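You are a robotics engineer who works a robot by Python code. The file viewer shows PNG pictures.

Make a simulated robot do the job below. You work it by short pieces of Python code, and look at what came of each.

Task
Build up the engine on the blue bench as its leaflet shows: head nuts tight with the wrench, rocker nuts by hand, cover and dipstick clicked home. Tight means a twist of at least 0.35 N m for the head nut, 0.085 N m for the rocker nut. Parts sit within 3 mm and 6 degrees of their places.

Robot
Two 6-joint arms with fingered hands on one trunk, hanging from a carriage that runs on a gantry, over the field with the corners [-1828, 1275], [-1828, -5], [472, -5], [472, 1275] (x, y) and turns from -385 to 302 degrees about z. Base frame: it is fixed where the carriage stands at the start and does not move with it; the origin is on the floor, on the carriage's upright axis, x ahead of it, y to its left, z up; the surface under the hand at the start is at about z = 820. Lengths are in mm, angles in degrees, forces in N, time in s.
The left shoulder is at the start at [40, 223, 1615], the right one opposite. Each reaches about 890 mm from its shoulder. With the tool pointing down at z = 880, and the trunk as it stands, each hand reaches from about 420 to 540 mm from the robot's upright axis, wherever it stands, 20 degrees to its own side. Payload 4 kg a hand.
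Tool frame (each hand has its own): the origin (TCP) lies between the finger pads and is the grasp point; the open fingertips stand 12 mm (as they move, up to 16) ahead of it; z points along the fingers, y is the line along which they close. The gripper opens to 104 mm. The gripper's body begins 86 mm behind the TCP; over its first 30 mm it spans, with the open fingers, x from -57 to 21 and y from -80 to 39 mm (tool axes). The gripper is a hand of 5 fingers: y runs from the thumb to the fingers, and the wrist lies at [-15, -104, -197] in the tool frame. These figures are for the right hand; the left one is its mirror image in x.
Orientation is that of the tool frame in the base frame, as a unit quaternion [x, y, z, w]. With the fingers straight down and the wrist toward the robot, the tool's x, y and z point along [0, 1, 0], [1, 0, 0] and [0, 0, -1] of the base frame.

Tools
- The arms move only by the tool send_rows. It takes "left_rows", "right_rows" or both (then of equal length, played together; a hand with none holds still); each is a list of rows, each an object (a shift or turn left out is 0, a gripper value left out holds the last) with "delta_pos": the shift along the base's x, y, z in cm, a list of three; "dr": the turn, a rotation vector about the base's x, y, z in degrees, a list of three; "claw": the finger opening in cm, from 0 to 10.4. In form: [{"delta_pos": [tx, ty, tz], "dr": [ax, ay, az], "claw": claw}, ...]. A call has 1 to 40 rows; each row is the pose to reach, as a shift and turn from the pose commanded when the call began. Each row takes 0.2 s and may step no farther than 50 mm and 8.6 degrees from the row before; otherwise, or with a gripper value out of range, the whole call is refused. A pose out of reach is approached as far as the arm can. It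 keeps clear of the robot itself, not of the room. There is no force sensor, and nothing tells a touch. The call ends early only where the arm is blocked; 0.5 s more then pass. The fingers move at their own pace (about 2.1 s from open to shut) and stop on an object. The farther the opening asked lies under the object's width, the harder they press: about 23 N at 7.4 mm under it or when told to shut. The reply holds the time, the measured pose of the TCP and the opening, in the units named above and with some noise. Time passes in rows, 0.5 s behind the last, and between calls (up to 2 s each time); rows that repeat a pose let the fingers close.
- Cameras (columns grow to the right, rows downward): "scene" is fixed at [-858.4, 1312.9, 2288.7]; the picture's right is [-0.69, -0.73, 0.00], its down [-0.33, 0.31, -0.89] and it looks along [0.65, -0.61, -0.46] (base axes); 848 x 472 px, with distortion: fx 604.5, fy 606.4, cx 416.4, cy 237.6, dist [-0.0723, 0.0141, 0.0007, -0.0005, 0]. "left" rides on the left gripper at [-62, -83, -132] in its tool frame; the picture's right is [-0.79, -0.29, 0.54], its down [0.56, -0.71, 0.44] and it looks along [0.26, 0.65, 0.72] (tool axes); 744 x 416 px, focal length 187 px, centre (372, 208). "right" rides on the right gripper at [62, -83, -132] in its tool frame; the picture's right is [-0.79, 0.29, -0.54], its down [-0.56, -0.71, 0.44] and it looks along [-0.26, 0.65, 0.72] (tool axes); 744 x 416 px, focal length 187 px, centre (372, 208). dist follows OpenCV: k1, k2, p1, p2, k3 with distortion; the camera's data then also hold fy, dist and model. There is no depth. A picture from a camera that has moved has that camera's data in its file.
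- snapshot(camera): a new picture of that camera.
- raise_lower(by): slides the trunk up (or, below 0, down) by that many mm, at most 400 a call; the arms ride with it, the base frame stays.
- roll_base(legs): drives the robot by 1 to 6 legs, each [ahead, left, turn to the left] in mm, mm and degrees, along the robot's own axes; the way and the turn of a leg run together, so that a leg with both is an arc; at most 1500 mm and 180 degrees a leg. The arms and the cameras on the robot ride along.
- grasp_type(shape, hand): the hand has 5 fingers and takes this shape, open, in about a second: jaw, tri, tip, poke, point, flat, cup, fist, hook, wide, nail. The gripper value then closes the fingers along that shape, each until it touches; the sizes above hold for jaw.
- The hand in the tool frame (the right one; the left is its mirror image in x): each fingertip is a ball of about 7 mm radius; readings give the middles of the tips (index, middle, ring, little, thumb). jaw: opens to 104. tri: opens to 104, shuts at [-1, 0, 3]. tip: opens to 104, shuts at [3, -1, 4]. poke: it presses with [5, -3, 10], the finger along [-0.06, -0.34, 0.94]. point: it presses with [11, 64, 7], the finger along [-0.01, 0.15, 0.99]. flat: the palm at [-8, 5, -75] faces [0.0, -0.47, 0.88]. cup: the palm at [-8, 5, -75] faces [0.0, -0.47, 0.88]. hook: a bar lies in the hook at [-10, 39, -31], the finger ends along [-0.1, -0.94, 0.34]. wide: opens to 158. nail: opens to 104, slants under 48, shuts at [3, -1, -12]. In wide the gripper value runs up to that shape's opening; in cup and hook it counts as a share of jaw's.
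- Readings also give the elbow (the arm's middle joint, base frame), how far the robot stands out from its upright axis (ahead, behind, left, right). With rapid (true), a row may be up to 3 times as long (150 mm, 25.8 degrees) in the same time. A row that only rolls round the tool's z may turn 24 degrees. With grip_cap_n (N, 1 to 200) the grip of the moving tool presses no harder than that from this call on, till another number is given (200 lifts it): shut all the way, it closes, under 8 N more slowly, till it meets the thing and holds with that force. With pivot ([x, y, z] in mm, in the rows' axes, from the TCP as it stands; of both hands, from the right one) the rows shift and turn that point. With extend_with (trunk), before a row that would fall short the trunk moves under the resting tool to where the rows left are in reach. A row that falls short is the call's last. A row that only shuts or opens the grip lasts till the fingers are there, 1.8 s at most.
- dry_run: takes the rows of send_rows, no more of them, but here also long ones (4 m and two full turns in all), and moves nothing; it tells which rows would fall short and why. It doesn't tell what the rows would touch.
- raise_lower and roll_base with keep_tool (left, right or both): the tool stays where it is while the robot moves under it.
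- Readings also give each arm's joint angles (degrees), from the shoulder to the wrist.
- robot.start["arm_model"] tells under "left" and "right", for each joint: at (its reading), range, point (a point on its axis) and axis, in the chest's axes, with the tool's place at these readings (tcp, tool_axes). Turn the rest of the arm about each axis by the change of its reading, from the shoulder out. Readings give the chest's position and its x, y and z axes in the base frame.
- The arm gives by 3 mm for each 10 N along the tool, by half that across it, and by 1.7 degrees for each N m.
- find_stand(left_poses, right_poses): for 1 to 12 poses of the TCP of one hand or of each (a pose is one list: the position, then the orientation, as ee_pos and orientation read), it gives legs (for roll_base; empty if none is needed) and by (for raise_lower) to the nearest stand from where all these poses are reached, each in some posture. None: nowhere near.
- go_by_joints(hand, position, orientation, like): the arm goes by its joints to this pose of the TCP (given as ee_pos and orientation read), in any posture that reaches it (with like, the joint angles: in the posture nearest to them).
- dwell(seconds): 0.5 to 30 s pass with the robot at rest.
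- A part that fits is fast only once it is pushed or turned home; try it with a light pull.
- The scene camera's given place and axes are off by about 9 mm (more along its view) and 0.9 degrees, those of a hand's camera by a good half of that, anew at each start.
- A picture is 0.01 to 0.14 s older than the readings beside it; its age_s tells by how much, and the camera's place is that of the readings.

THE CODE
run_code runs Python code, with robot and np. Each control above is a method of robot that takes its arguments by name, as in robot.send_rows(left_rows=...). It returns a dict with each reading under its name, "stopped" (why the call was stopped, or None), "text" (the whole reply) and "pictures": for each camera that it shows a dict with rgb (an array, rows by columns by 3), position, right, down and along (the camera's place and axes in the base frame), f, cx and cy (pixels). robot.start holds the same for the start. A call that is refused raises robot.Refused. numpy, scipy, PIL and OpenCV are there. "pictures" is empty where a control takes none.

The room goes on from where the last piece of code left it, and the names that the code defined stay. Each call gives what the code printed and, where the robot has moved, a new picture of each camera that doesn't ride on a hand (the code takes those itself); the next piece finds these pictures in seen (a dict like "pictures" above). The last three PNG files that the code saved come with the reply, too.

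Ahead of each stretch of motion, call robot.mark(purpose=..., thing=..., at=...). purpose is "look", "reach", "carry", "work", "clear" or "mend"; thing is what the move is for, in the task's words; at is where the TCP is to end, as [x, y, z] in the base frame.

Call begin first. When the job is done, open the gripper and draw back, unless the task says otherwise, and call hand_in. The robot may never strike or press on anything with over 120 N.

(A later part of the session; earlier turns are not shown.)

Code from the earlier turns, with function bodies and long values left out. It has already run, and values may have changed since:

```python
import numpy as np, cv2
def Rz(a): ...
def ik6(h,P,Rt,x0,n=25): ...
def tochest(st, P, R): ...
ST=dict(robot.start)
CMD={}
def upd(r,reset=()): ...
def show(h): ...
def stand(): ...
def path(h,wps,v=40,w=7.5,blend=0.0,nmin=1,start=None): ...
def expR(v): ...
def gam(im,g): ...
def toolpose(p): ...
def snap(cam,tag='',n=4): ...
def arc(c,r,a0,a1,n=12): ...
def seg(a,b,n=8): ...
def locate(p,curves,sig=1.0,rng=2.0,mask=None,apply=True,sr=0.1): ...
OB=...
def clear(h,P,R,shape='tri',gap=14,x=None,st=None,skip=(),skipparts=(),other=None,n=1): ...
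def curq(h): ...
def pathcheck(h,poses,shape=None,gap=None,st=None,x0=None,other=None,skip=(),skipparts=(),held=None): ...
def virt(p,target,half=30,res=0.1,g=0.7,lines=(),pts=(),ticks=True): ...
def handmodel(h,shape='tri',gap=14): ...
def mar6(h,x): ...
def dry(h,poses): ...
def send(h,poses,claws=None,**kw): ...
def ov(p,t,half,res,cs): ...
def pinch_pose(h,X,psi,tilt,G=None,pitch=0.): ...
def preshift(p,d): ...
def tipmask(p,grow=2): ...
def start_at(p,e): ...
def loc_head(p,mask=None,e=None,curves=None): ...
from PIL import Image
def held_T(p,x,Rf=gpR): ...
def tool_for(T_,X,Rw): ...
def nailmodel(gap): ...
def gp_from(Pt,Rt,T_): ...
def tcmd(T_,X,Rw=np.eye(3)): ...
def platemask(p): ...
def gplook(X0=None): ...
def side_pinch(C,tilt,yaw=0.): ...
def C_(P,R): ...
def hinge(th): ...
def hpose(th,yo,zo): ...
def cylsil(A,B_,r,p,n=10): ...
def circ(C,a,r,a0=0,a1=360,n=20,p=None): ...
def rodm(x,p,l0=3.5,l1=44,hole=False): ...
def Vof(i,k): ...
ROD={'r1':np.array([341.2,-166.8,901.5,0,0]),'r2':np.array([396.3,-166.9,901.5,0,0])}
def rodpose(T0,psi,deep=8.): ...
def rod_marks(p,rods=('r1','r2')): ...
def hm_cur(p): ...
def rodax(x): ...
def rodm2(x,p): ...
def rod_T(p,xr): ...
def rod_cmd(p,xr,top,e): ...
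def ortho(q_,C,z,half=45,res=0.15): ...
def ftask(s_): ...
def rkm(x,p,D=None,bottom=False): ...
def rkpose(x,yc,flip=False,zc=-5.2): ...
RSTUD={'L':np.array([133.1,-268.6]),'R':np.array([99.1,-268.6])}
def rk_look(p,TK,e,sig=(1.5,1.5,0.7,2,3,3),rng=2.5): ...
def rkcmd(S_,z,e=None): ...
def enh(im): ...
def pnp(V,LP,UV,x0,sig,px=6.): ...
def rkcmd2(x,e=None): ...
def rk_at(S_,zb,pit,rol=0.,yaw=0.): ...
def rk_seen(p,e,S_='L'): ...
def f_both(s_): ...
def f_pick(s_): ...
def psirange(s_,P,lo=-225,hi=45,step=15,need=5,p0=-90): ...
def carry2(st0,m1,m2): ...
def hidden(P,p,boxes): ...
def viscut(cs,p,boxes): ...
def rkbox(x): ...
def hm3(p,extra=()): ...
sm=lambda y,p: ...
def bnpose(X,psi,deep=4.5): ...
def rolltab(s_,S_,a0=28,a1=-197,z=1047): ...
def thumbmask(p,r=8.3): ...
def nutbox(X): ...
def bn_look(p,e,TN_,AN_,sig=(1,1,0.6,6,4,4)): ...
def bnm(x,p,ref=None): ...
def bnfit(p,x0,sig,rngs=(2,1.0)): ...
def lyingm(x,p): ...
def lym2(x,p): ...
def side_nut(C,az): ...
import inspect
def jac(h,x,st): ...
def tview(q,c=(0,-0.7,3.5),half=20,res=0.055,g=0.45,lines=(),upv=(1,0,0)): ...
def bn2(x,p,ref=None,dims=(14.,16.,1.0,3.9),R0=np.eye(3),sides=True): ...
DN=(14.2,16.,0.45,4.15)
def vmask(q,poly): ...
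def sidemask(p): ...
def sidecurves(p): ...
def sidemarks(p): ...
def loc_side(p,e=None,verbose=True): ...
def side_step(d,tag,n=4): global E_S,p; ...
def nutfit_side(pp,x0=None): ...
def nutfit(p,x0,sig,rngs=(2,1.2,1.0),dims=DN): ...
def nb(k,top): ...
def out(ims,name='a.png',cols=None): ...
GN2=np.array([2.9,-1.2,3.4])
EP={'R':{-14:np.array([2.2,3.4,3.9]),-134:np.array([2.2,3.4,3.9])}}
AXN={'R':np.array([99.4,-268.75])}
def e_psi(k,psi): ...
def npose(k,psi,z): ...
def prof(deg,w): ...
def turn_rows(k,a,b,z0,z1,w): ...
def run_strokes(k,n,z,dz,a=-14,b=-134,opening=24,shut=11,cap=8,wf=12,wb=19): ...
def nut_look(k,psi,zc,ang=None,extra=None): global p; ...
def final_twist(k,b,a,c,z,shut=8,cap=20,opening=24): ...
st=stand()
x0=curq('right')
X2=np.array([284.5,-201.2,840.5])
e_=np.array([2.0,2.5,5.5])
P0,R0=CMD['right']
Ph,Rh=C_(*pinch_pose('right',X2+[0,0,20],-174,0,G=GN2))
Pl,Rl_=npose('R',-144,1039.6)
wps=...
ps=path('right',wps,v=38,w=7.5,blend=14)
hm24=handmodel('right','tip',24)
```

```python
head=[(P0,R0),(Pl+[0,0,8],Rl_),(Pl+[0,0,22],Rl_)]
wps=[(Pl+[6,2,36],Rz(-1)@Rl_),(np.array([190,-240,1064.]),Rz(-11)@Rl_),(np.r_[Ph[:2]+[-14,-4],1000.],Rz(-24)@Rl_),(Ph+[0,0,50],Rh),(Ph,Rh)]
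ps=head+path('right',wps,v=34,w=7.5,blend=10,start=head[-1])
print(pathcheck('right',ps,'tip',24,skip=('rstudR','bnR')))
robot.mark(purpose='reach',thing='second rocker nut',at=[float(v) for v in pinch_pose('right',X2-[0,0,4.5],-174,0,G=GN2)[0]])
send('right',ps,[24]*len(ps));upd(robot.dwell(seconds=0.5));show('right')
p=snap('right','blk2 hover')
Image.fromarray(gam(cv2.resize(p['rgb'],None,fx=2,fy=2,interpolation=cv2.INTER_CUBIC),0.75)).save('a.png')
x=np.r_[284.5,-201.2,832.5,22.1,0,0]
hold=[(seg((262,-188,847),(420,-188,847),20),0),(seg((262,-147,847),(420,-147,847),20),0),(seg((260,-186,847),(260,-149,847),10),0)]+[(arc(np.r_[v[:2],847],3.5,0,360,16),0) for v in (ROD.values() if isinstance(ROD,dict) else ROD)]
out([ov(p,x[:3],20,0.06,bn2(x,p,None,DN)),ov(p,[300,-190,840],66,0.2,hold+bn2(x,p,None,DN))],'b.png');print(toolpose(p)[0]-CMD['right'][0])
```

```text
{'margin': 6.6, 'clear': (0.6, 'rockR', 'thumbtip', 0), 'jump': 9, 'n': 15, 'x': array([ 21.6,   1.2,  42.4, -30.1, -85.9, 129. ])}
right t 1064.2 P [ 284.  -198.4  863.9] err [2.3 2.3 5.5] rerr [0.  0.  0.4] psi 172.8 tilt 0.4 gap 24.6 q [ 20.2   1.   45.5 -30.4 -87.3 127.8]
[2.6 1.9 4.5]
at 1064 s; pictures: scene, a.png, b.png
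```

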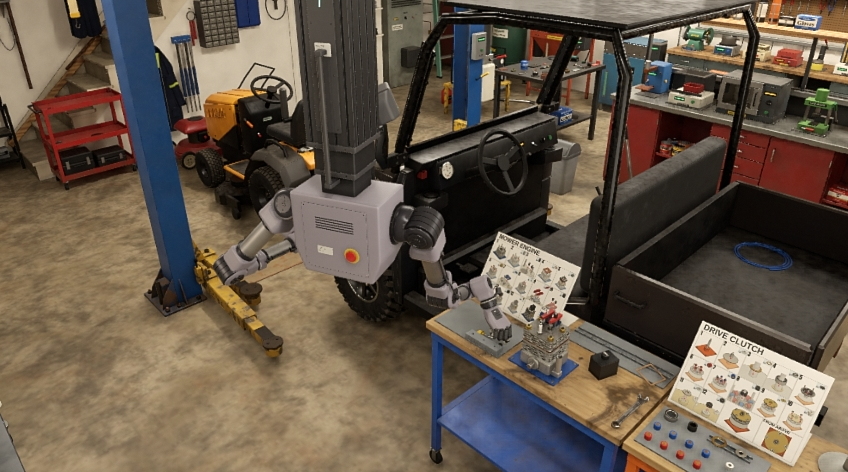

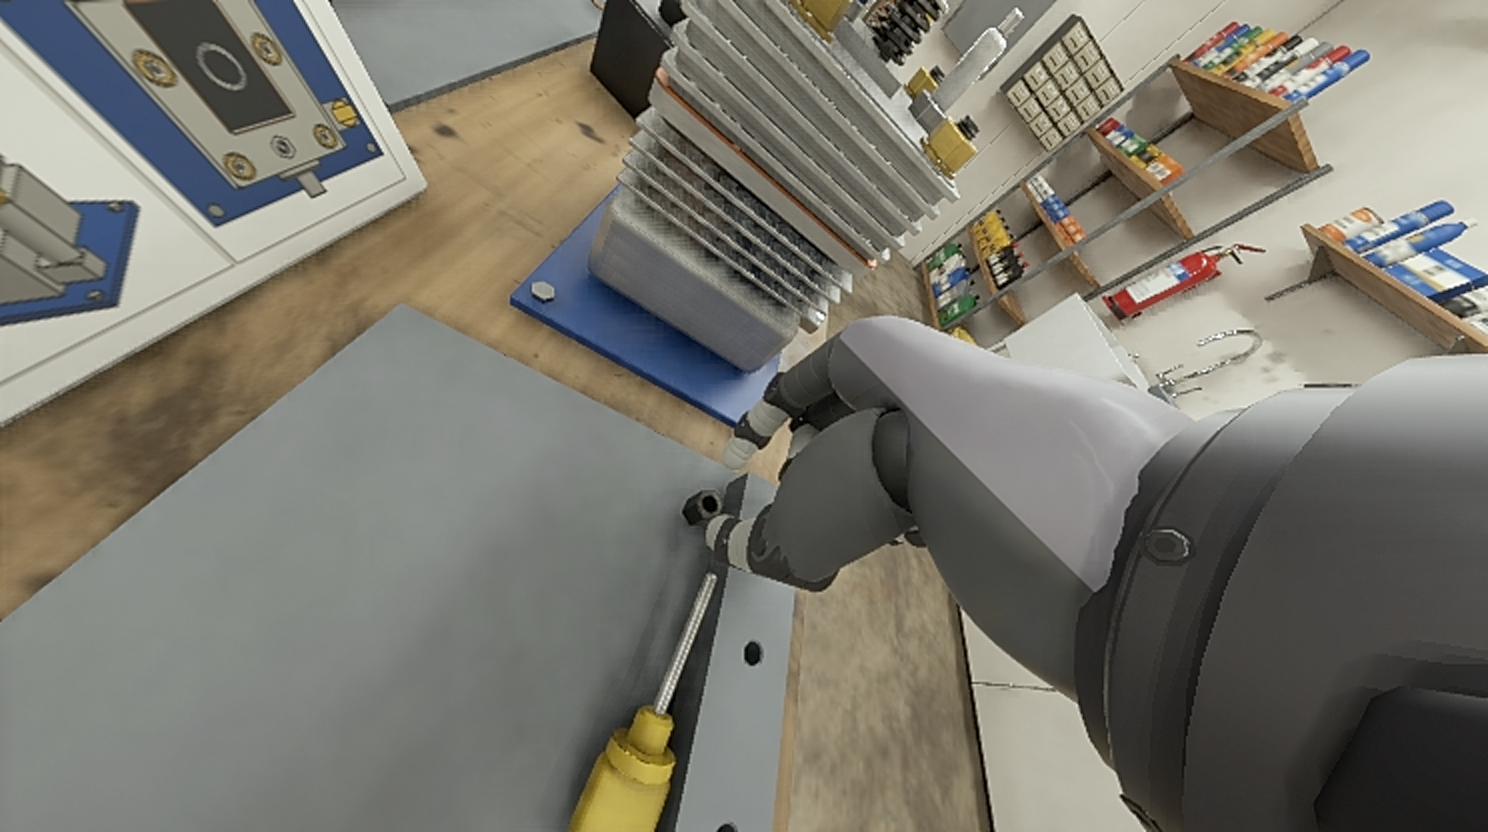

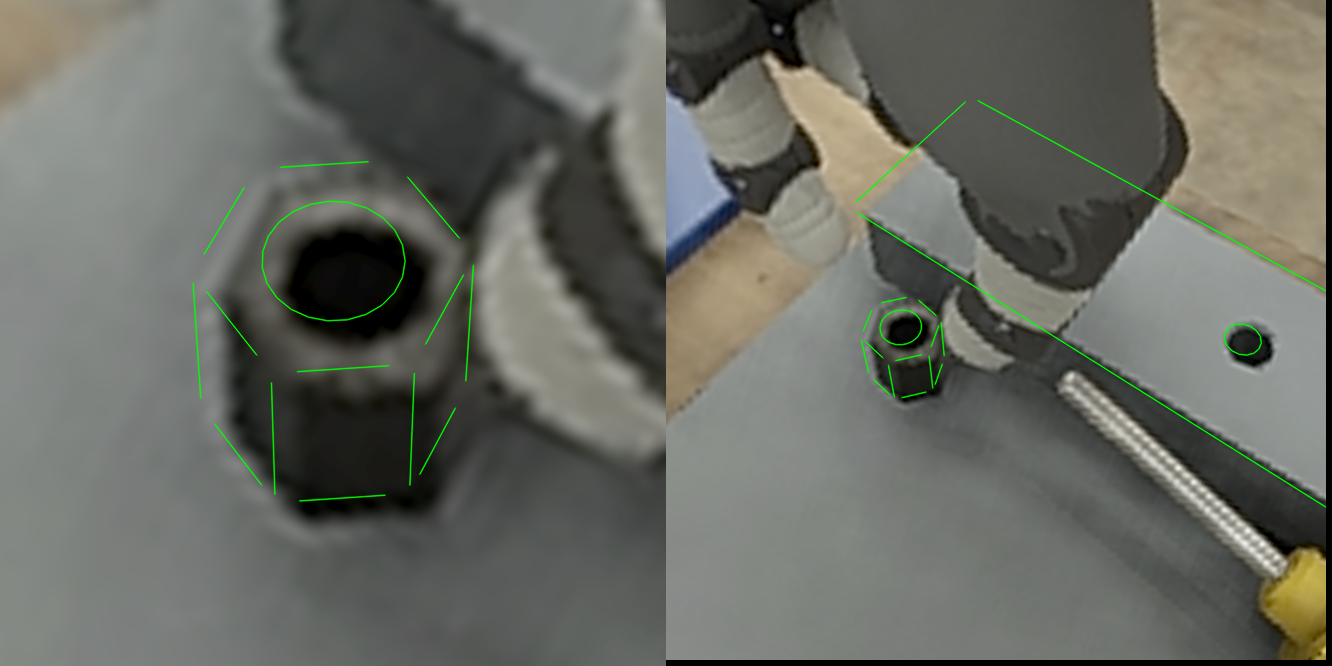

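```python
print(OB['plate'],ROD)
PB2=p;zp=OB['plate'][1][2]+OB['plate'][2][2]
x=np.r_[284.5,-201.2,832.5,22.1,0,0]
rods=[(arc(np.r_[v[:2],847],4.0,0,360,16),0) for v in (ROD.values() if isinstance(ROD,dict) else ROD)]
marks=bn2(x,p,None,DN)*2+rods+[(seg((220.3,-328,zp),(220.3,-200,zp),20),0),(seg((218,-331,zp),(120,-331,zp),14),0),(seg((345,-187.2,847),(400,-187.2,847),12),0)]
preshift(p,np.array([-2.2,-0.2,0]))
m=tipmask(p)
for r_,sg in ((2,1.5),(1.2,1.0),(1,1)): Pt,Rt=locate(p,marks,sig=sg,rng=r_,mask=m,sr=0.12)
x=nutfit(p,x,[1,1,0.01,8,0.01,0.01]);XB2=x
out([ov(p,x[:3],20,0.06,bn2(x,p,None,DN)),ov(p,[280,-230,840],100,0.3,marks)])
```

```text
('b', array([ 116. , -250.5,  823.5]), array([104. ,  82.5,   3.5]), array([[1., 0., 0.],
       [0., 1., 0.],
       [0., 0., 1.]])) {'r1': array([ 341.2, -166.8,  901.5,    0. ,    0. ]), 'r2': array([ 396.3, -166.9,  901.5,    0. ,    0. ])}
fit [-0.47  0.05 -0.08 -0.06 -0.04 -0.23] sd [0.28 0.39 0.28 0.1  0.09 0.05] n 134 / 144 med 0.19
tool by camera [ 282.  -198.7  862.7] minus reading [-2.  -0.3 -1.2] minus cmd [0.3 1.9 4.3]
fit [-0.15 -0.09  0.32 -0.03 -0.06 -0.09] sd [0.27 0.38 0.27 0.1  0.09 0.05] n 120 / 144 med 0.15
tool by camera [ 282.1 -198.8  862.8] minus reading [-1.9 -0.4 -1.1] minus cmd [0.4 1.9 4.4]
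fit [-0.14 -0.18  0.26  0.01 -0.06 -0.05] sd [0.27 0.37 0.26 0.1  0.09 0.05] n 118 / 144 med 0.13
tool by camera [ 282.2 -198.9  863. ] minus reading [-1.8 -0.5 -0.9] minus cmd [0.5 1.8 4.6]
fit [ 284.42 -201.33  832.5    23.8     0.     -0.  ] sd [0.08 0.09 0.01 1.29 0.01 0.01] med [0.24]
at 1064 s; pictures: a.png
```

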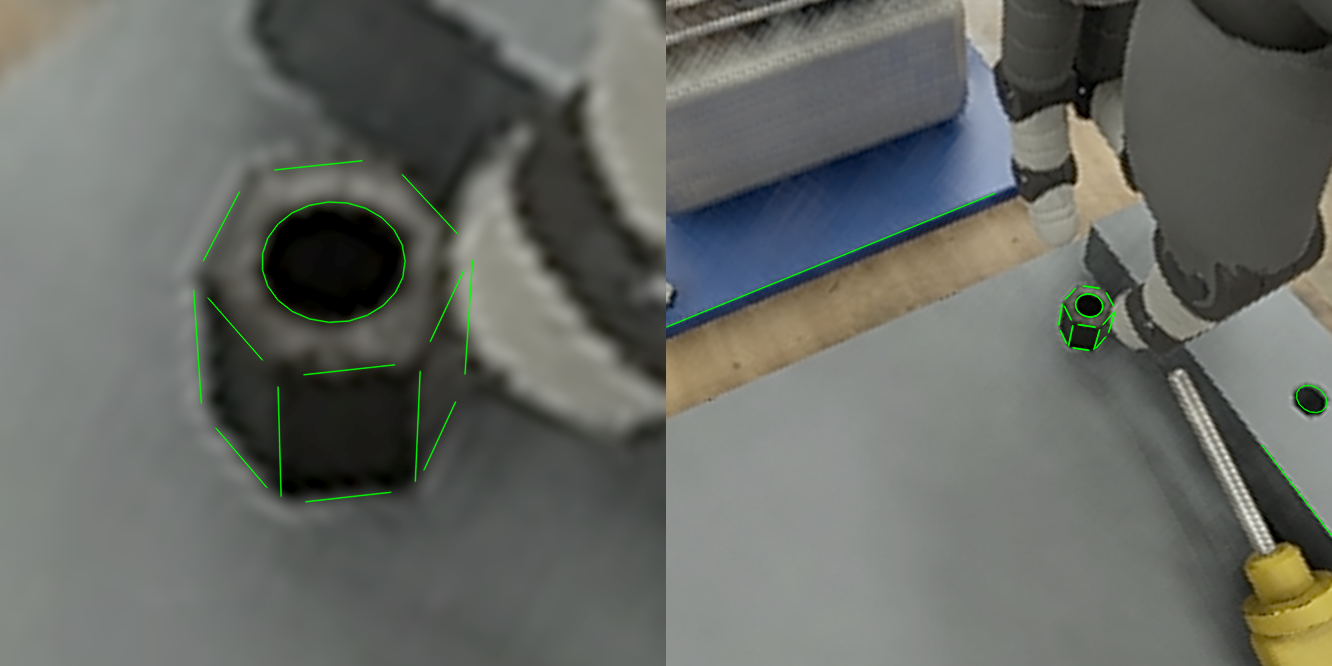

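```python
e_=np.array([0.5,1.8,4.6])
P,R=pinch_pose('right',[284.4,-201.3,835.7],-168,0,G=GN2)
print(clear('right',P,R,handmodel('right','tip',22),skip=('blk2',),n=3))
Pg,Rg=C_(P,R)
ps=path('right',[(Pg+[0,0,16],Rg),(Pg,Rg)],v=8,w=4,blend=2);cl=[22]*len(ps)
ps+=[ps[-1]]*2;cl+=[22,11.5]
send('right',ps,cl,grip_cap_n=5);upd(robot.dwell(seconds=0.5));show('right');print(ST['right_fingertips'])
p=snap('right','blk2 grip');start_at(p,e_)
mk=rods+marks[-3:]
for r_,sg in ((2,0.7),(1.0,0.7)): Pt,Rt=locate(p,mk,sig=sg,rng=r_,mask=tipmask(p),sr=0.2)
p['mask']=thumbmask(p);x=nutfit(p,np.r_[284.4,-201.3,832.5,18,0,0],[1,1,0.01,8,1,1]);print('in tool',Rt.T@(x[:3]-Pt))
out([virt(p,x[:3],20,0.06),ov(p,x[:3],20,0.06,bn2(x,p,None,DN))])
```

```text
[(2.4, 'holder', 'thumb'), (4.1, 'tray', 'indextip'), (7.1, 'table', 'indextip')]
right t 1067.0 P [ 284.2 -196.1  840. ] err [1.4 4.1 5.5] rerr [0.1 0.1 0.5] psi 178.9 tilt 0.5 gap 13.2 q [ 20.5   0.6  39.7 -33.1 -79.9 126.4]
[[7.0, 12.1, 4.5], [-9.9, -3.9, -46.4], [-26.1, -7.2, -55.3], [-41.5, -9.6, -61.6], [-0.3, -14.6, 3.4]]
fit [-0.69  0.06 -0.17 -0.02  0.11 -0.27] sd [0.34 0.44 0.32 0.13 0.12 0.06] n 50 / 58 med 0.19
tool by camera [ 282.6 -198.   839.1] minus reading [-1.6 -1.9 -0.9] minus cmd [-0.1  2.2  4.6]
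fit [-0.09 -0.14  0.21  0.02 -0.05 -0.07] sd [0.34 0.43 0.32 0.13 0.12 0.06] n 43 / 58 med 0.11
tool by camera [ 282.7 -198.   839.2] minus reading [-1.5 -1.9 -0.8] minus cmd [-0.   2.2  4.7]
fit [ 283.64 -200.76  832.5    17.6     1.13    0.46] sd [0.11 0.08 0.01 1.39 0.55 0.71] med [0.19]
in tool [ 2.8 -1.   6.7]
at 1067 s; pictures: scene, a.png
```

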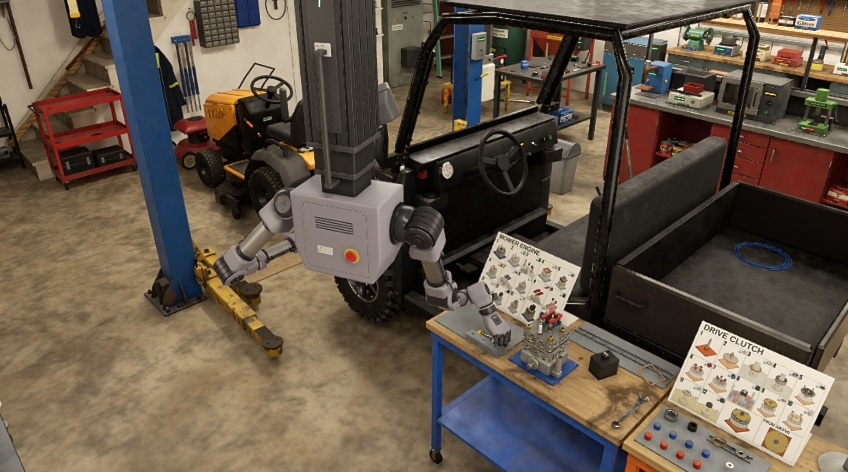

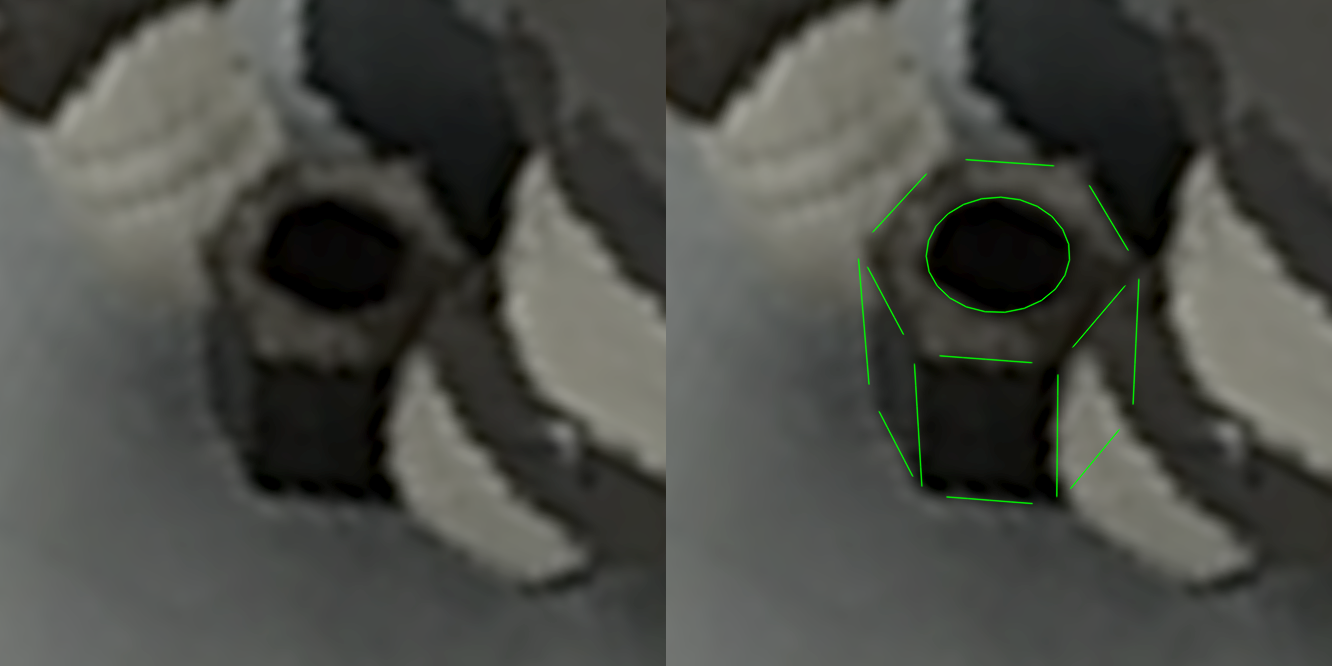

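```python
PG2=p;CT2=Rt.T@(x[:3]-Pt);ANG2=x[3]+168
EP['L']={-24:np.array([2.6,3.0,4.2]),-144:np.array([0.8,1.3,6.0])};AXN['L']=np.array([133.15,-268.6])
P0,R0=CMD['right']
Pe,Re=npose('L',-24,1061.)
head=[(P0+[0,-0.3,4],R0),(P0+[0,-1,12],R0),(P0+[0,-2,26],R0)]
def RZ(a): return Rz(a)@R0
wps=[(P0+[-2,-6,70],RZ(10)),(np.array([262,-222,1010.]),RZ(48)),(np.array([215,-245,1085.]),RZ(88)),(np.r_[Pe[:2]+[10,3],1085.],RZ(132)),(Pe+[0,0,8],Re),(Pe,Re)]
ps=head+path('right',wps,v=30,w=7.8,blend=12,start=head[-1])
heldN=np.array([[*CT2,9.]])
print(pathcheck('right',ps,'tip',12,skip=('blk2','tray','table','holder'),held=heldN),dry('right',ps))
print([clear('right',a+[2,3,4.5],b,handmodel('right','tip',12),skip=('blk2','tray','table'))[:3] for a,b in ps])
```

```text
{'margin': 12.3, 'clear': (0.8, 'rstudL', 'held', 22), 'jump': 19, 'n': 23, 'x': array([ -6.6,  62. ,  88.7,  84.4, -52. , -38.5])} (True, 'every row is in reach')
[(1.7, 'holder', 'thumb'), (2.5, 'holder', 'thumbtip'), (10.1, 'holder', 'thumbtip'), (23.4, 'holder', 'thumbtip'), (52.2, 'holder', 'thumbtip'), (59.4, 'head', 'ring'), (59.7, 'head', 'index'), (65.8, 'head', 'index'), (70.3, 'nutFL', 'ring'), (77.2, 'nutFL', 'ring'), (80.4, 'head', 'indextip'), (83.2, 'noseL', 'little'), (84.1, 'rstudL', 'ring'), (84.7, 'rstudL', 'ring'), (86.7, 'rstudL', 'ring'), (75.3, 'rstudL', 'thumbtip'), (62.2, 'rstudL', 'thumbtip'), (50.5, 'rstudL', 'thumbtip'), (41.3, 'rstudL', 'thumbtip'), (36.0, 'rstudL', 'thumbtip'), (29.2, 'rstudL', 'thumbtip'), (20.9, 'rstudL', 'thumbtip'), (12.0, 'rstudL', 'thumbtip')]
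at 1067 s; pictures: scene
```

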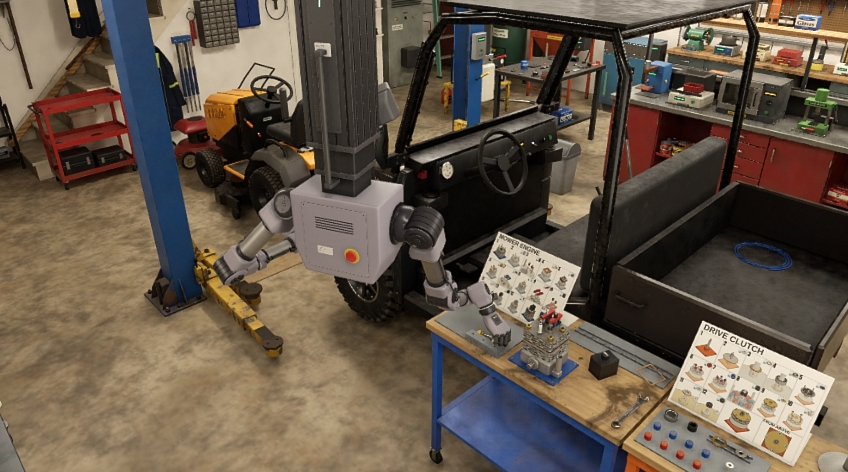

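```python
ps=ps[:-1]+[(Pe+[0,0,3.5],Re),(Pe,Re)]
robot.mark(purpose='carry',thing='second rocker nut onto the left stud',at=[float(v) for v in npose('L',-24,1044.)[0]+e_psi('L',-24)])
send('right',ps);upd(robot.dwell(seconds=0.5));show('right');print(ST['right_fingertips'])
del OB['blk2']
p=snap('right','blk2 over stud')
def headmarks(p):
    bx=[]
    cs=hm3(p)+sidemarks(p)[2:4]+sidemarks(p)[5:]
    return viscut(cs,p,NBX)+bn2(np.r_[RSTUD['R'],1035.9,19.8,0,0],p,None,DN)
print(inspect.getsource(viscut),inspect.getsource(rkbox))
```

```text
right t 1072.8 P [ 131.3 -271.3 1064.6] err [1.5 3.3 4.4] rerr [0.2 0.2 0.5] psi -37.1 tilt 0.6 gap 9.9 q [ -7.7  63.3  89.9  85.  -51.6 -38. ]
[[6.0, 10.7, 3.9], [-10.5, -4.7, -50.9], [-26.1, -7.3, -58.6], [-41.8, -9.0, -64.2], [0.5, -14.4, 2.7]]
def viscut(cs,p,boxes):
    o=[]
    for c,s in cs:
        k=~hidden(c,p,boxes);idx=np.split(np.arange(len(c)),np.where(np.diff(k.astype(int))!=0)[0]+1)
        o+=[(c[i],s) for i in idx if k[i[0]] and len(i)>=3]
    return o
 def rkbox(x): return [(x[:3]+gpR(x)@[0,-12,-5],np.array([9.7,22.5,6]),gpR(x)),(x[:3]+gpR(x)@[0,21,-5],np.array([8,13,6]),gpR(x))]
at 1073 s; pictures: scene
```

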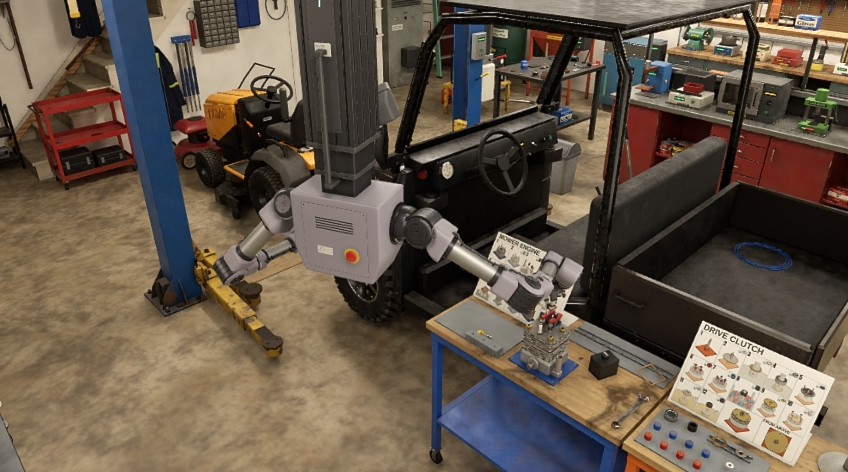

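```python
NBX=[(np.r_[RSTUD['R'],1036.],np.array([8.5,8.5,8.5]),np.eye(3))]
Pt,Rt=loc_head(p,e=e_psi('L',-24),curves=headmarks(p));Pt,Rt=loc_head(p,curves=headmarks(p));print(p['d'])
p['mask']=thumbmask(p);C0=Pt+Rt@CT2
x=nutfit(p,np.r_[C0,ANG2-24,0,0],[0.6,0.6,0.15,6,4,4]);A=expR([x[4],x[5],0])[:,2];print('C0',C0,'in tool',Rt.T@(x[:3]-Pt),'bottom',x[:3]-8*A,'lean',np.degrees(A[:2]))
studL=cylsil(np.r_[RSTUD['L'],1029],np.r_[RSTUD['L'],1041],3.9,p,8)+[(arc(np.r_[RSTUD['L'],1043.7],2.8,0,360,20),0),(arc(np.r_[RSTUD['L'],1028],4.2,0,360,20),0)]
T_=np.r_[RSTUD['L'],1047]
out([virt(p,T_,22,0.066),ov(p,T_,22,0.066,bn2(x,p,None,DN)+studL)]);out([ov(p,[116,-245,1010],70,0.15,headmarks(p))],'b.png')
```

```text
fit [ 0.04 -0.13  0.03  0.04  0.02 -0.02] sd [0.24 0.29 0.18 0.08 0.06 0.05] n 305 / 409 med 0.23
tool by camera [ 131.6 -271.1 1065.6] minus reading [0.3 0.2 1. ] minus cmd [1.8 3.5 5.4]
fit [-0.01 -0.2  -0.03  0.04  0.02  0.01] sd [0.23 0.29 0.18 0.08 0.06 0.05] n 302 / 409 med 0.22
tool by camera [ 131.5 -271.2 1065.5] minus reading [0.2 0.1 0.9] minus cmd [1.8 3.4 5.3]
[-0.1  1.   0.8 -0.   0.  -0.3]
fit [ 131.51 -267.97 1058.86  160.52   -1.11    3.11] sd [0.1  0.14 0.15 1.27 0.86 0.82] med [0.12]
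C0 [ 132.4 -268.3 1058.9] in tool [ 2.5 -1.9  6.7] bottom [ 131.1 -268.1 1050.9] lean [3.1 1.1]
at 1073 s; pictures: a.png, b.png
```

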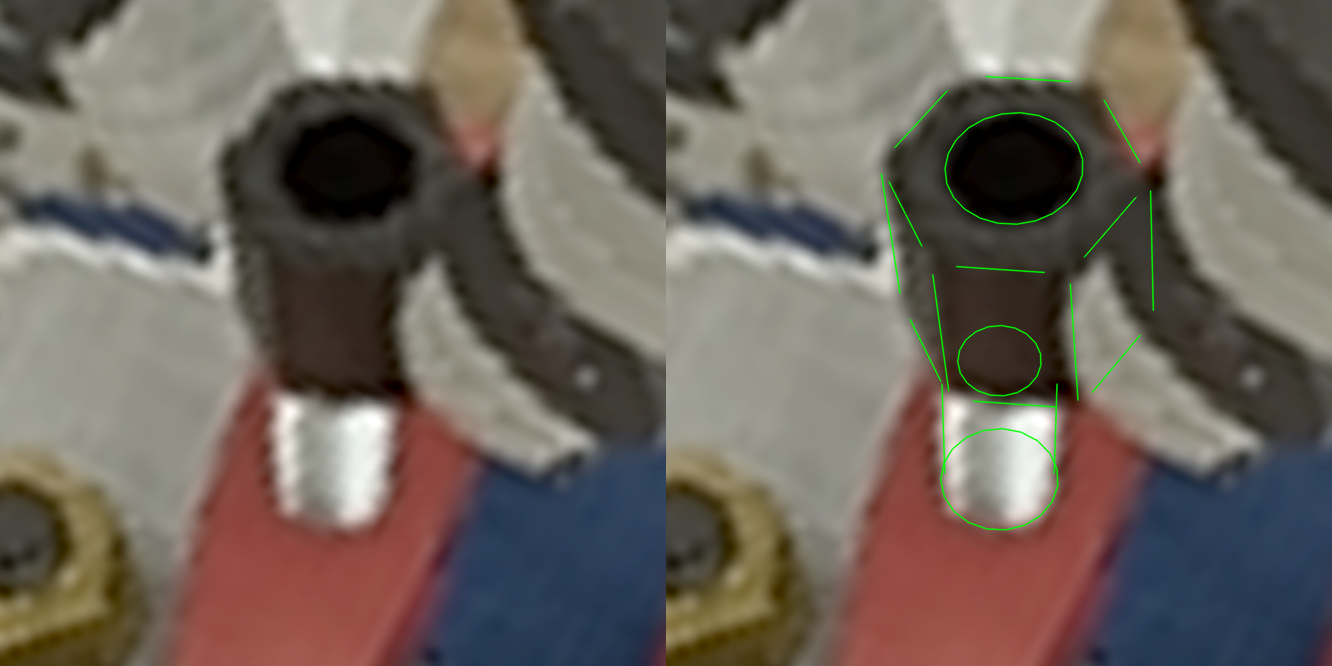

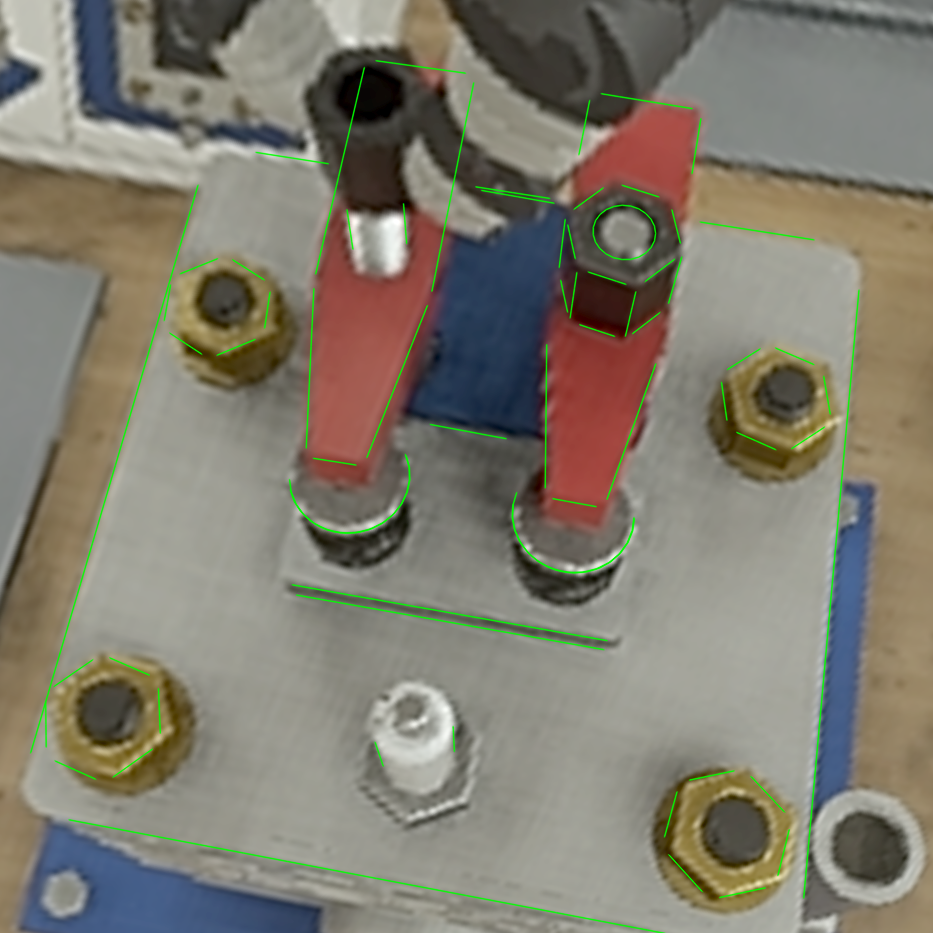

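```python
PH2=p;CT2=Rt.T@(x[:3]-Pt);EL=Pt-CMD['right'][0];P0,R0=CMD['right']
d=np.array([1.75,-0.45,0])
ps=[(P0+d*0.7+[0,0,-1.5],R0),(P0+d+[0,0,-4],R0),(P0+d+[0,0,-6],R0),(P0+d+[0,0,-7.8],R0),(P0+d+[0,0,-9.5],R0),(P0+d+[0,0,-11],R0)]
send('right',ps);upd(robot.dwell(seconds=0.5));show('right');print(ST['right_fingertips'])
p=snap('right','blk2 entering');Pt,Rt=loc_head(p,e=EL,curves=headmarks(p))
p['mask']=thumbmask(p);C0=Pt+Rt@CT2
x=nutfit(p,np.r_[C0,x[3:]],[0.5,0.5,1.0,6,4,4]);A=expR([x[4],x[5],0])[:,2];print('C0',C0,'in tool',Rt.T@(x[:3]-Pt),'bottom',x[:3]-8*A,'lean',np.degrees(A[:2]))
T_=np.r_[RSTUD['L'],1043]
out([virt(p,T_,22,0.066),ov(p,T_,22,0.066,bn2(x,p,None,DN)+studL)])
```

```text
right t 1075.0 P [ 133.1 -271.9 1053.6] err [1.6 3.2 4.4] rerr [0.2 0.2 0.5] psi -37.1 tilt 0.6 gap 10.0 q [ -6.4  60.9  88.7  83.1 -52.6 -38.9]
[[6.0, 10.7, 3.9], [-9.3, -5.1, -47.0], [-25.7, -7.0, -56.0], [-42.1, -8.5, -62.9], [0.5, -14.4, 2.7]]
fit [ 0.11 -0.16  0.01  0.05  0.03 -0.02] sd [0.22 0.27 0.16 0.07 0.06 0.05] n 290 / 376 med 0.22
tool by camera [ 133.7 -271.3 1054.9] minus reading [0.6 0.6 1.3] minus cmd [2.2 3.8 5.7]
fit [ 133.28 -267.57 1046.39  141.77    3.18    2.07] sd [0.16 0.38 0.58 1.28 1.31 1.02] med [0.15]
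C0 [ 133.7 -268.  1048.2] in tool [ 2.7 -2.5  8.5] bottom [ 133.  -267.1 1038.4] lean [ 2.1 -3.2]
at 1075 s; pictures: scene, a.png
```

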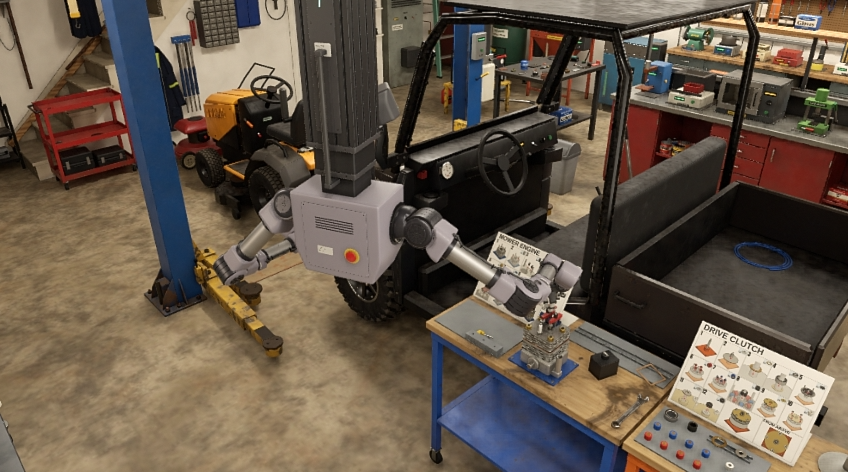

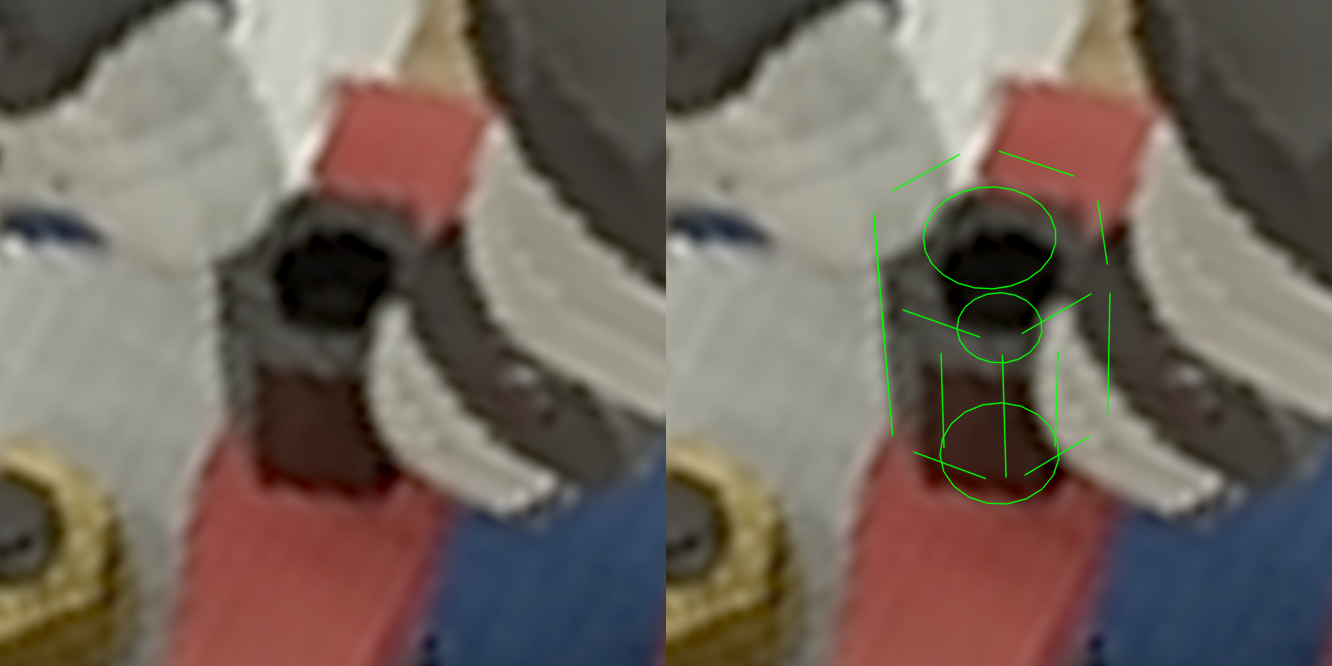

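```python
x=nutfit(p,np.r_[RSTUD['L'],1040.8,-20,0,0],[0.15,0.15,1.0,8,0.5,0.5])
out([ov(p,T_,22,0.066,bn2(x,p,None,DN)+studL)])
EP['L'][-24]=np.array([2.1,3.6,5.5])
for psi in (-22,-26,-30,-142,-146,-150):
    for z in (1043.2,1040):
        P,R=pinch_pose('right',np.r_[AXN['L'],z],psi,0,G=GN2);print(psi,z,clear('right',P,R,handmodel('right','tip',22),skip=('rstudL',),n=1))
```

```text
fit [ 132.92 -268.72 1041.12  -24.87   -0.44    0.07] sd [0.08 0.14 0.25 1.12 0.43 0.42] med [0.11]
-22 1043.2 (3.3, 'bnR', 'thumbtip')
-22 1040 (2.2, 'bnR', 'thumb')
-26 1043.2 (4.3, 'bnR', 'thumbtip')
-26 1040 (3.4, 'bnR', 'thumb')
-30 1043.2 (5.3, 'bnR', 'thumbtip')
-30 1040 (4.6, 'bnR', 'thumb')
-142 1043.2 (5.4, 'bnR', 'index')
-142 1040 (4.6, 'bnR', 'index')
-146 1043.2 (4.0, 'bnR', 'index')
-146 1040 (3.1, 'bnR', 'index')
-150 1043.2 (2.7, 'bnR', 'index')
-150 1040 (1.6, 'bnR', 'index')
at 1075 s; pictures: a.png
```

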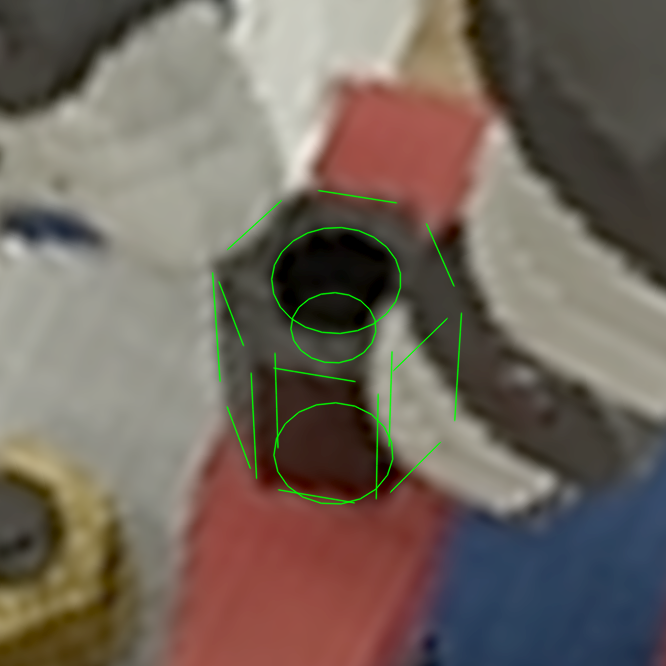

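```python
EP['L']={-26:np.array([2.1,3.6,5.3]),-146:np.array([0.7,1.4,6.0])};AXN['L']=np.array([133.05,-268.65])
robot.mark(purpose='work',thing='second rocker nut: screw down by hand',at=[float(v) for v in npose('L',-146,1040.)[0]+e_psi('L',-146)])
ps=[CMD['right']]+path('right',[npose('L',-26,1043.4)],v=5,nmin=2);cl=[22]*len(ps)
ps+=[ps[-1]];cl+=[11]
ss=prof(120,8.3)
t_=[npose('L',-26-120*s,1043.4-1.3*min(1,s*4)-0.3*s) for s in ss]+[npose('L',-146,1042.8),npose('L',-146,1044.6)]
send('right',ps+t_,cl+[11]*len(t_),grip_cap_n=8);print(ST['right_fingertips'])
def nut_look(k,psi,zc,ang=None):
    global p
    upd(robot.dwell(seconds=0.5));show('right');p=snap('right','bn'+k+' end')
    cs=[c for c in headmarks(p)]
    Pt,Rt=loc_head(p,e=e_psi(k,psi),curves=cs);p['mask']=thumbmask(p)
    best=None
    x=nutfit(p,np.r_[RSTUD[k],zc,(psi+9 if ang is None else ang),0,0],[0.05,0.05,1.5,8,0.3,0.3]);print('in tool',Rt.T@(x[:3]-Pt),'flat-psi',(x[3]-psi+30)%60-30)
    out([virt(p,np.r_[RSTUD[k],zc],20,0.06),ov(p,np.r_[RSTUD[k],zc],20,0.06,bn2(x,p,None,DN))]);return x
x=nut_look('L',-146,1040.8)
```

```text
[[7.1, 12.6, 3.1], [-9.0, -3.1, -57.9], [-26.8, -4.8, -64.9], [-42.5, -6.7, -71.2], [1.2, -11.4, 1.6]]
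right t 1082.9 P [ 133.1 -263.3 1046.5] err [2.9 4.5 4.5] rerr [-0.1 -0.1  0.6] psi -159.1 tilt 0.2 gap 15.2 q [  8.   26.6  88.5 -10.8 -96.9  87.7]
fit [ 0.04 -0.02 -0.13 -0.01  0.02 -0.03] sd [0.32 0.3  0.24 0.07 0.09 0.07] n 124 / 184 med 0.18
tool by camera [ 131.1 -265.2 1047.1] minus reading [-2.  -1.9  0.6] minus cmd [0.9 2.6 5.1]
fit [ 133.12 -268.49 1040.86 -146.77    0.1     0.3 ] sd [0.05 0.04 0.15 1.58 0.28 0.29] med [0.25]
in tool [ 3.8 -0.7  6.2] flat-psi -0.7722939897881531
at 1083 s; pictures: scene, a.png
```

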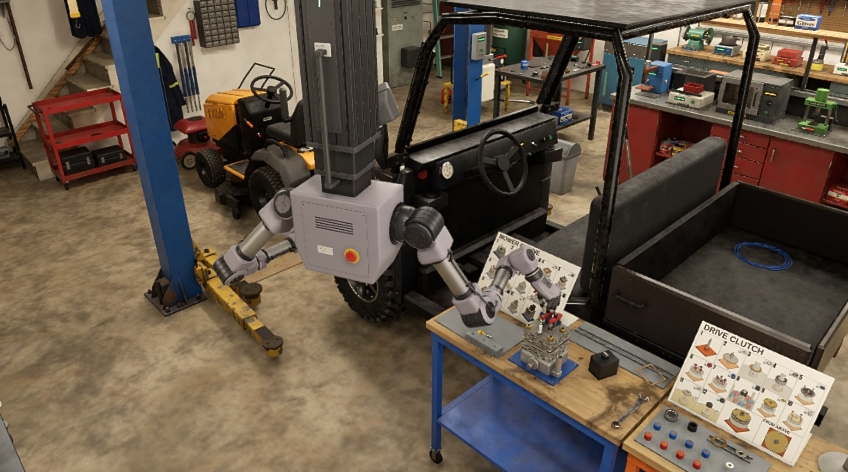

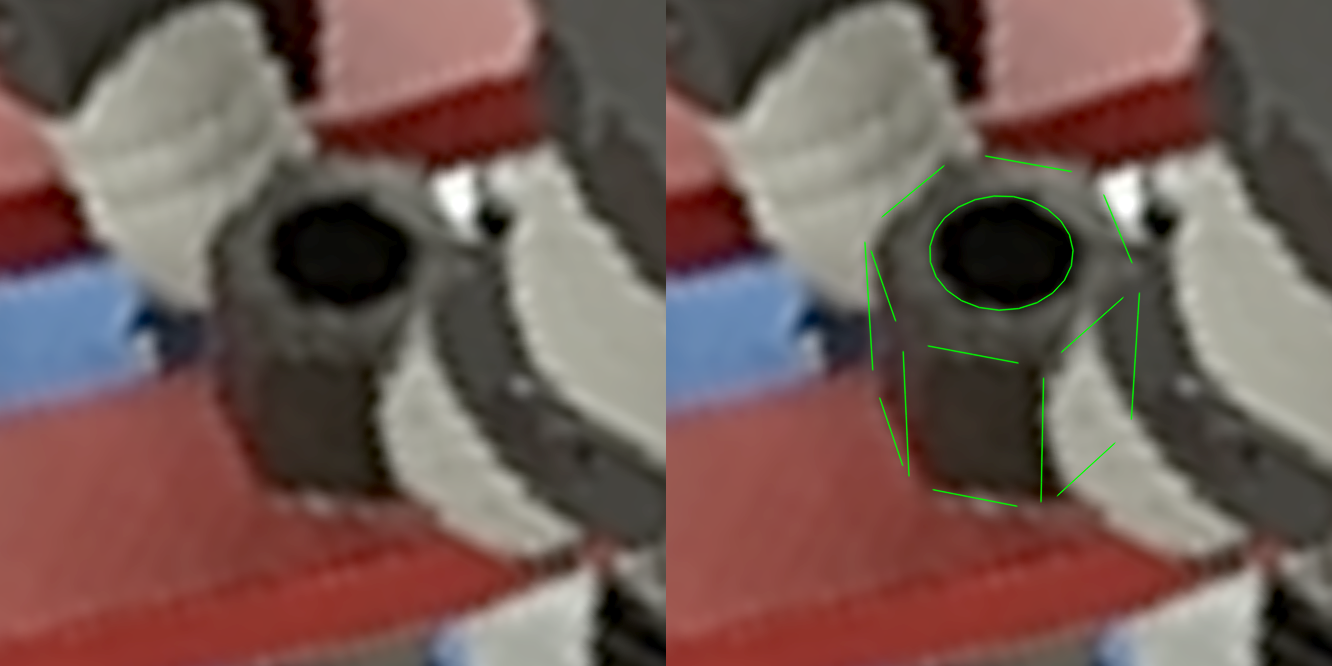

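```python
EP['L'][-146]=np.array([0.8,2.1,5.7])
zt=run_strokes('L',5,1043.3,-0.36,a=-26,b=-146,opening=22.5)
x=nut_look('L',-146,1038.8)
```

```text
t 1088.4 gap 13.4 [6.8, 13.0, 4.3] [-1.8, -13.8, 2.9]
t 1093.9 gap 14.7 [5.8, 10.6, 2.9] [-0.6, -12.6, 1.4]
t 1099.7 gap 10.5 [6.2, 10.4, 4.4] [-0.4, -13.0, 3.1]
t 1106.5 gap 13.4 [5.5, 10.8, 2.9] [0.5, -12.9, 1.6]
t 1112.3 gap 11.3 [6.2, 9.8, 3.8] [0.4, -14.4, 2.9]
right t 1112.8 P [ 132.1 -265.3 1044.2] err [2.  3.2 5. ] rerr [-0.   0.1  0.7] psi -159.0 tilt 0.4 gap 12.4 q [  8.3  26.5  87.7 -10.8 -96.3  87.5]
fit [ 0.06 -0.13 -0.09  0.02  0.04 -0.03] sd [0.32 0.3  0.23 0.08 0.09 0.07] n 119 / 164 med 0.2
tool by camera [ 130.1 -267.  1044.2] minus reading [-2.  -1.7 -0. ] minus cmd [0.  1.5 5. ]
fit [ 133.13 -268.46 1039.09 -143.28    0.11    0.57] sd [0.05 0.04 0.15 1.62 0.27 0.29] med [0.21]
in tool [ 2.5 -2.3  5.1] flat-psi 2.724130706585072
at 1113 s; pictures: scene, a.png
```

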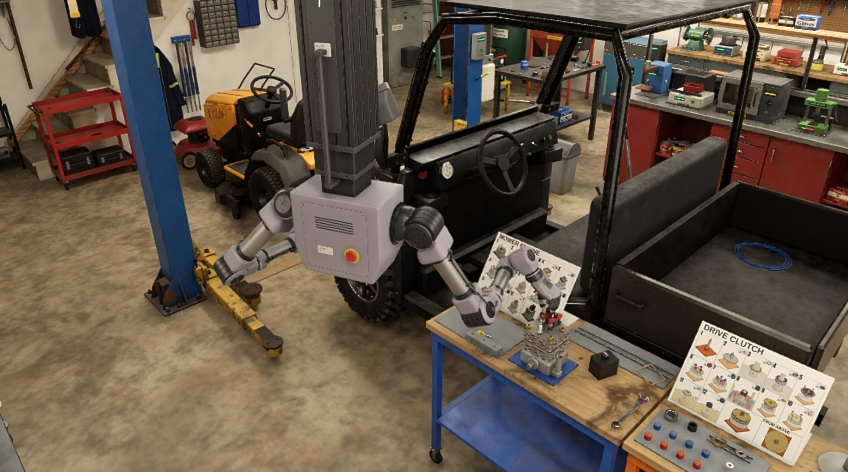

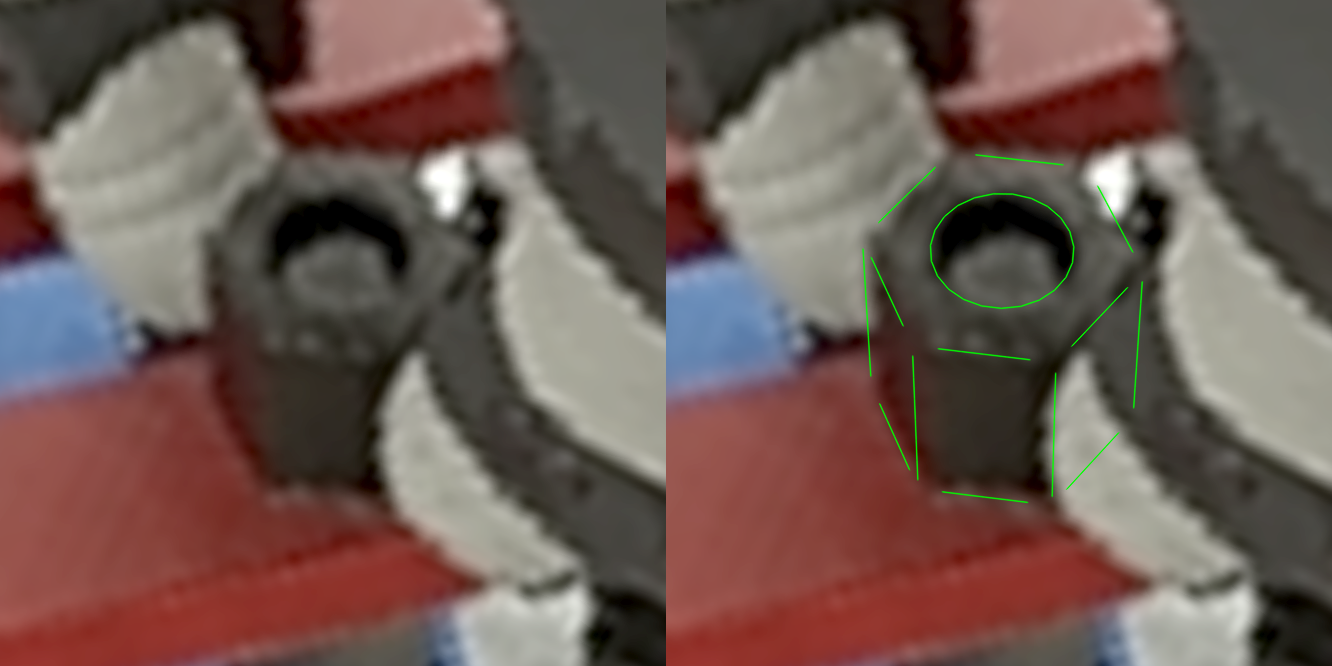

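```python
EP['L'][-146]=np.array([0.4,1.7,5.2])
zt=run_strokes('L',6,1041.8,-0.27,a=-26,b=-146,opening=22.5)
x=nut_look('L',-146,1036.5)
```

```text
t 1119.0 gap 12.0 [5.7, 10.2, 3.8] [0.4, -14.0, 3.3]
t 1124.9 gap 14.7 [6.7, 11.0, 3.4] [-1.4, -12.0, 1.1]
t 1130.4 gap 11.7 [6.7, 12.8, 5.2] [0.0, -13.0, 3.1]
t 1136.8 gap 12.3 [4.9, 12.0, 3.9] [0.0, -12.8, 2.5]
t 1142.9 gap 12.6 [5.9, 10.6, 4.2] [-0.5, -13.4, 2.4]
t 1149.0 gap 12.7 [5.9, 10.6, 4.2] [-0.5, -13.4, 2.4]
right t 1149.5 P [ 132.2 -265.  1042.9] err [1.7 3.1 4.5] rerr [0.  0.3 0.7] psi -158.9 tilt 0.6 gap 11.1 q [  8.2  26.3  87.7 -11.2 -96.3  87.3]
fit [-0.16 -0.14 -0.06 -0.01  0.01 -0.07] sd [0.31 0.3  0.24 0.07 0.09 0.06] n 114 / 164 med 0.18
tool by camera [ 130.8 -266.2 1044.3] minus reading [-1.4 -1.2  1.4] minus cmd [0.3 1.9 5.9]
fit [ 133.12 -268.49 1037.21 -138.04    0.02   -0.13] sd [0.05 0.04 0.14 1.74 0.28 0.29] med [0.17]
in tool [ 3.  -1.4  7.1] flat-psi 7.956597774632115
at 1150 s; pictures: scene, a.png
```

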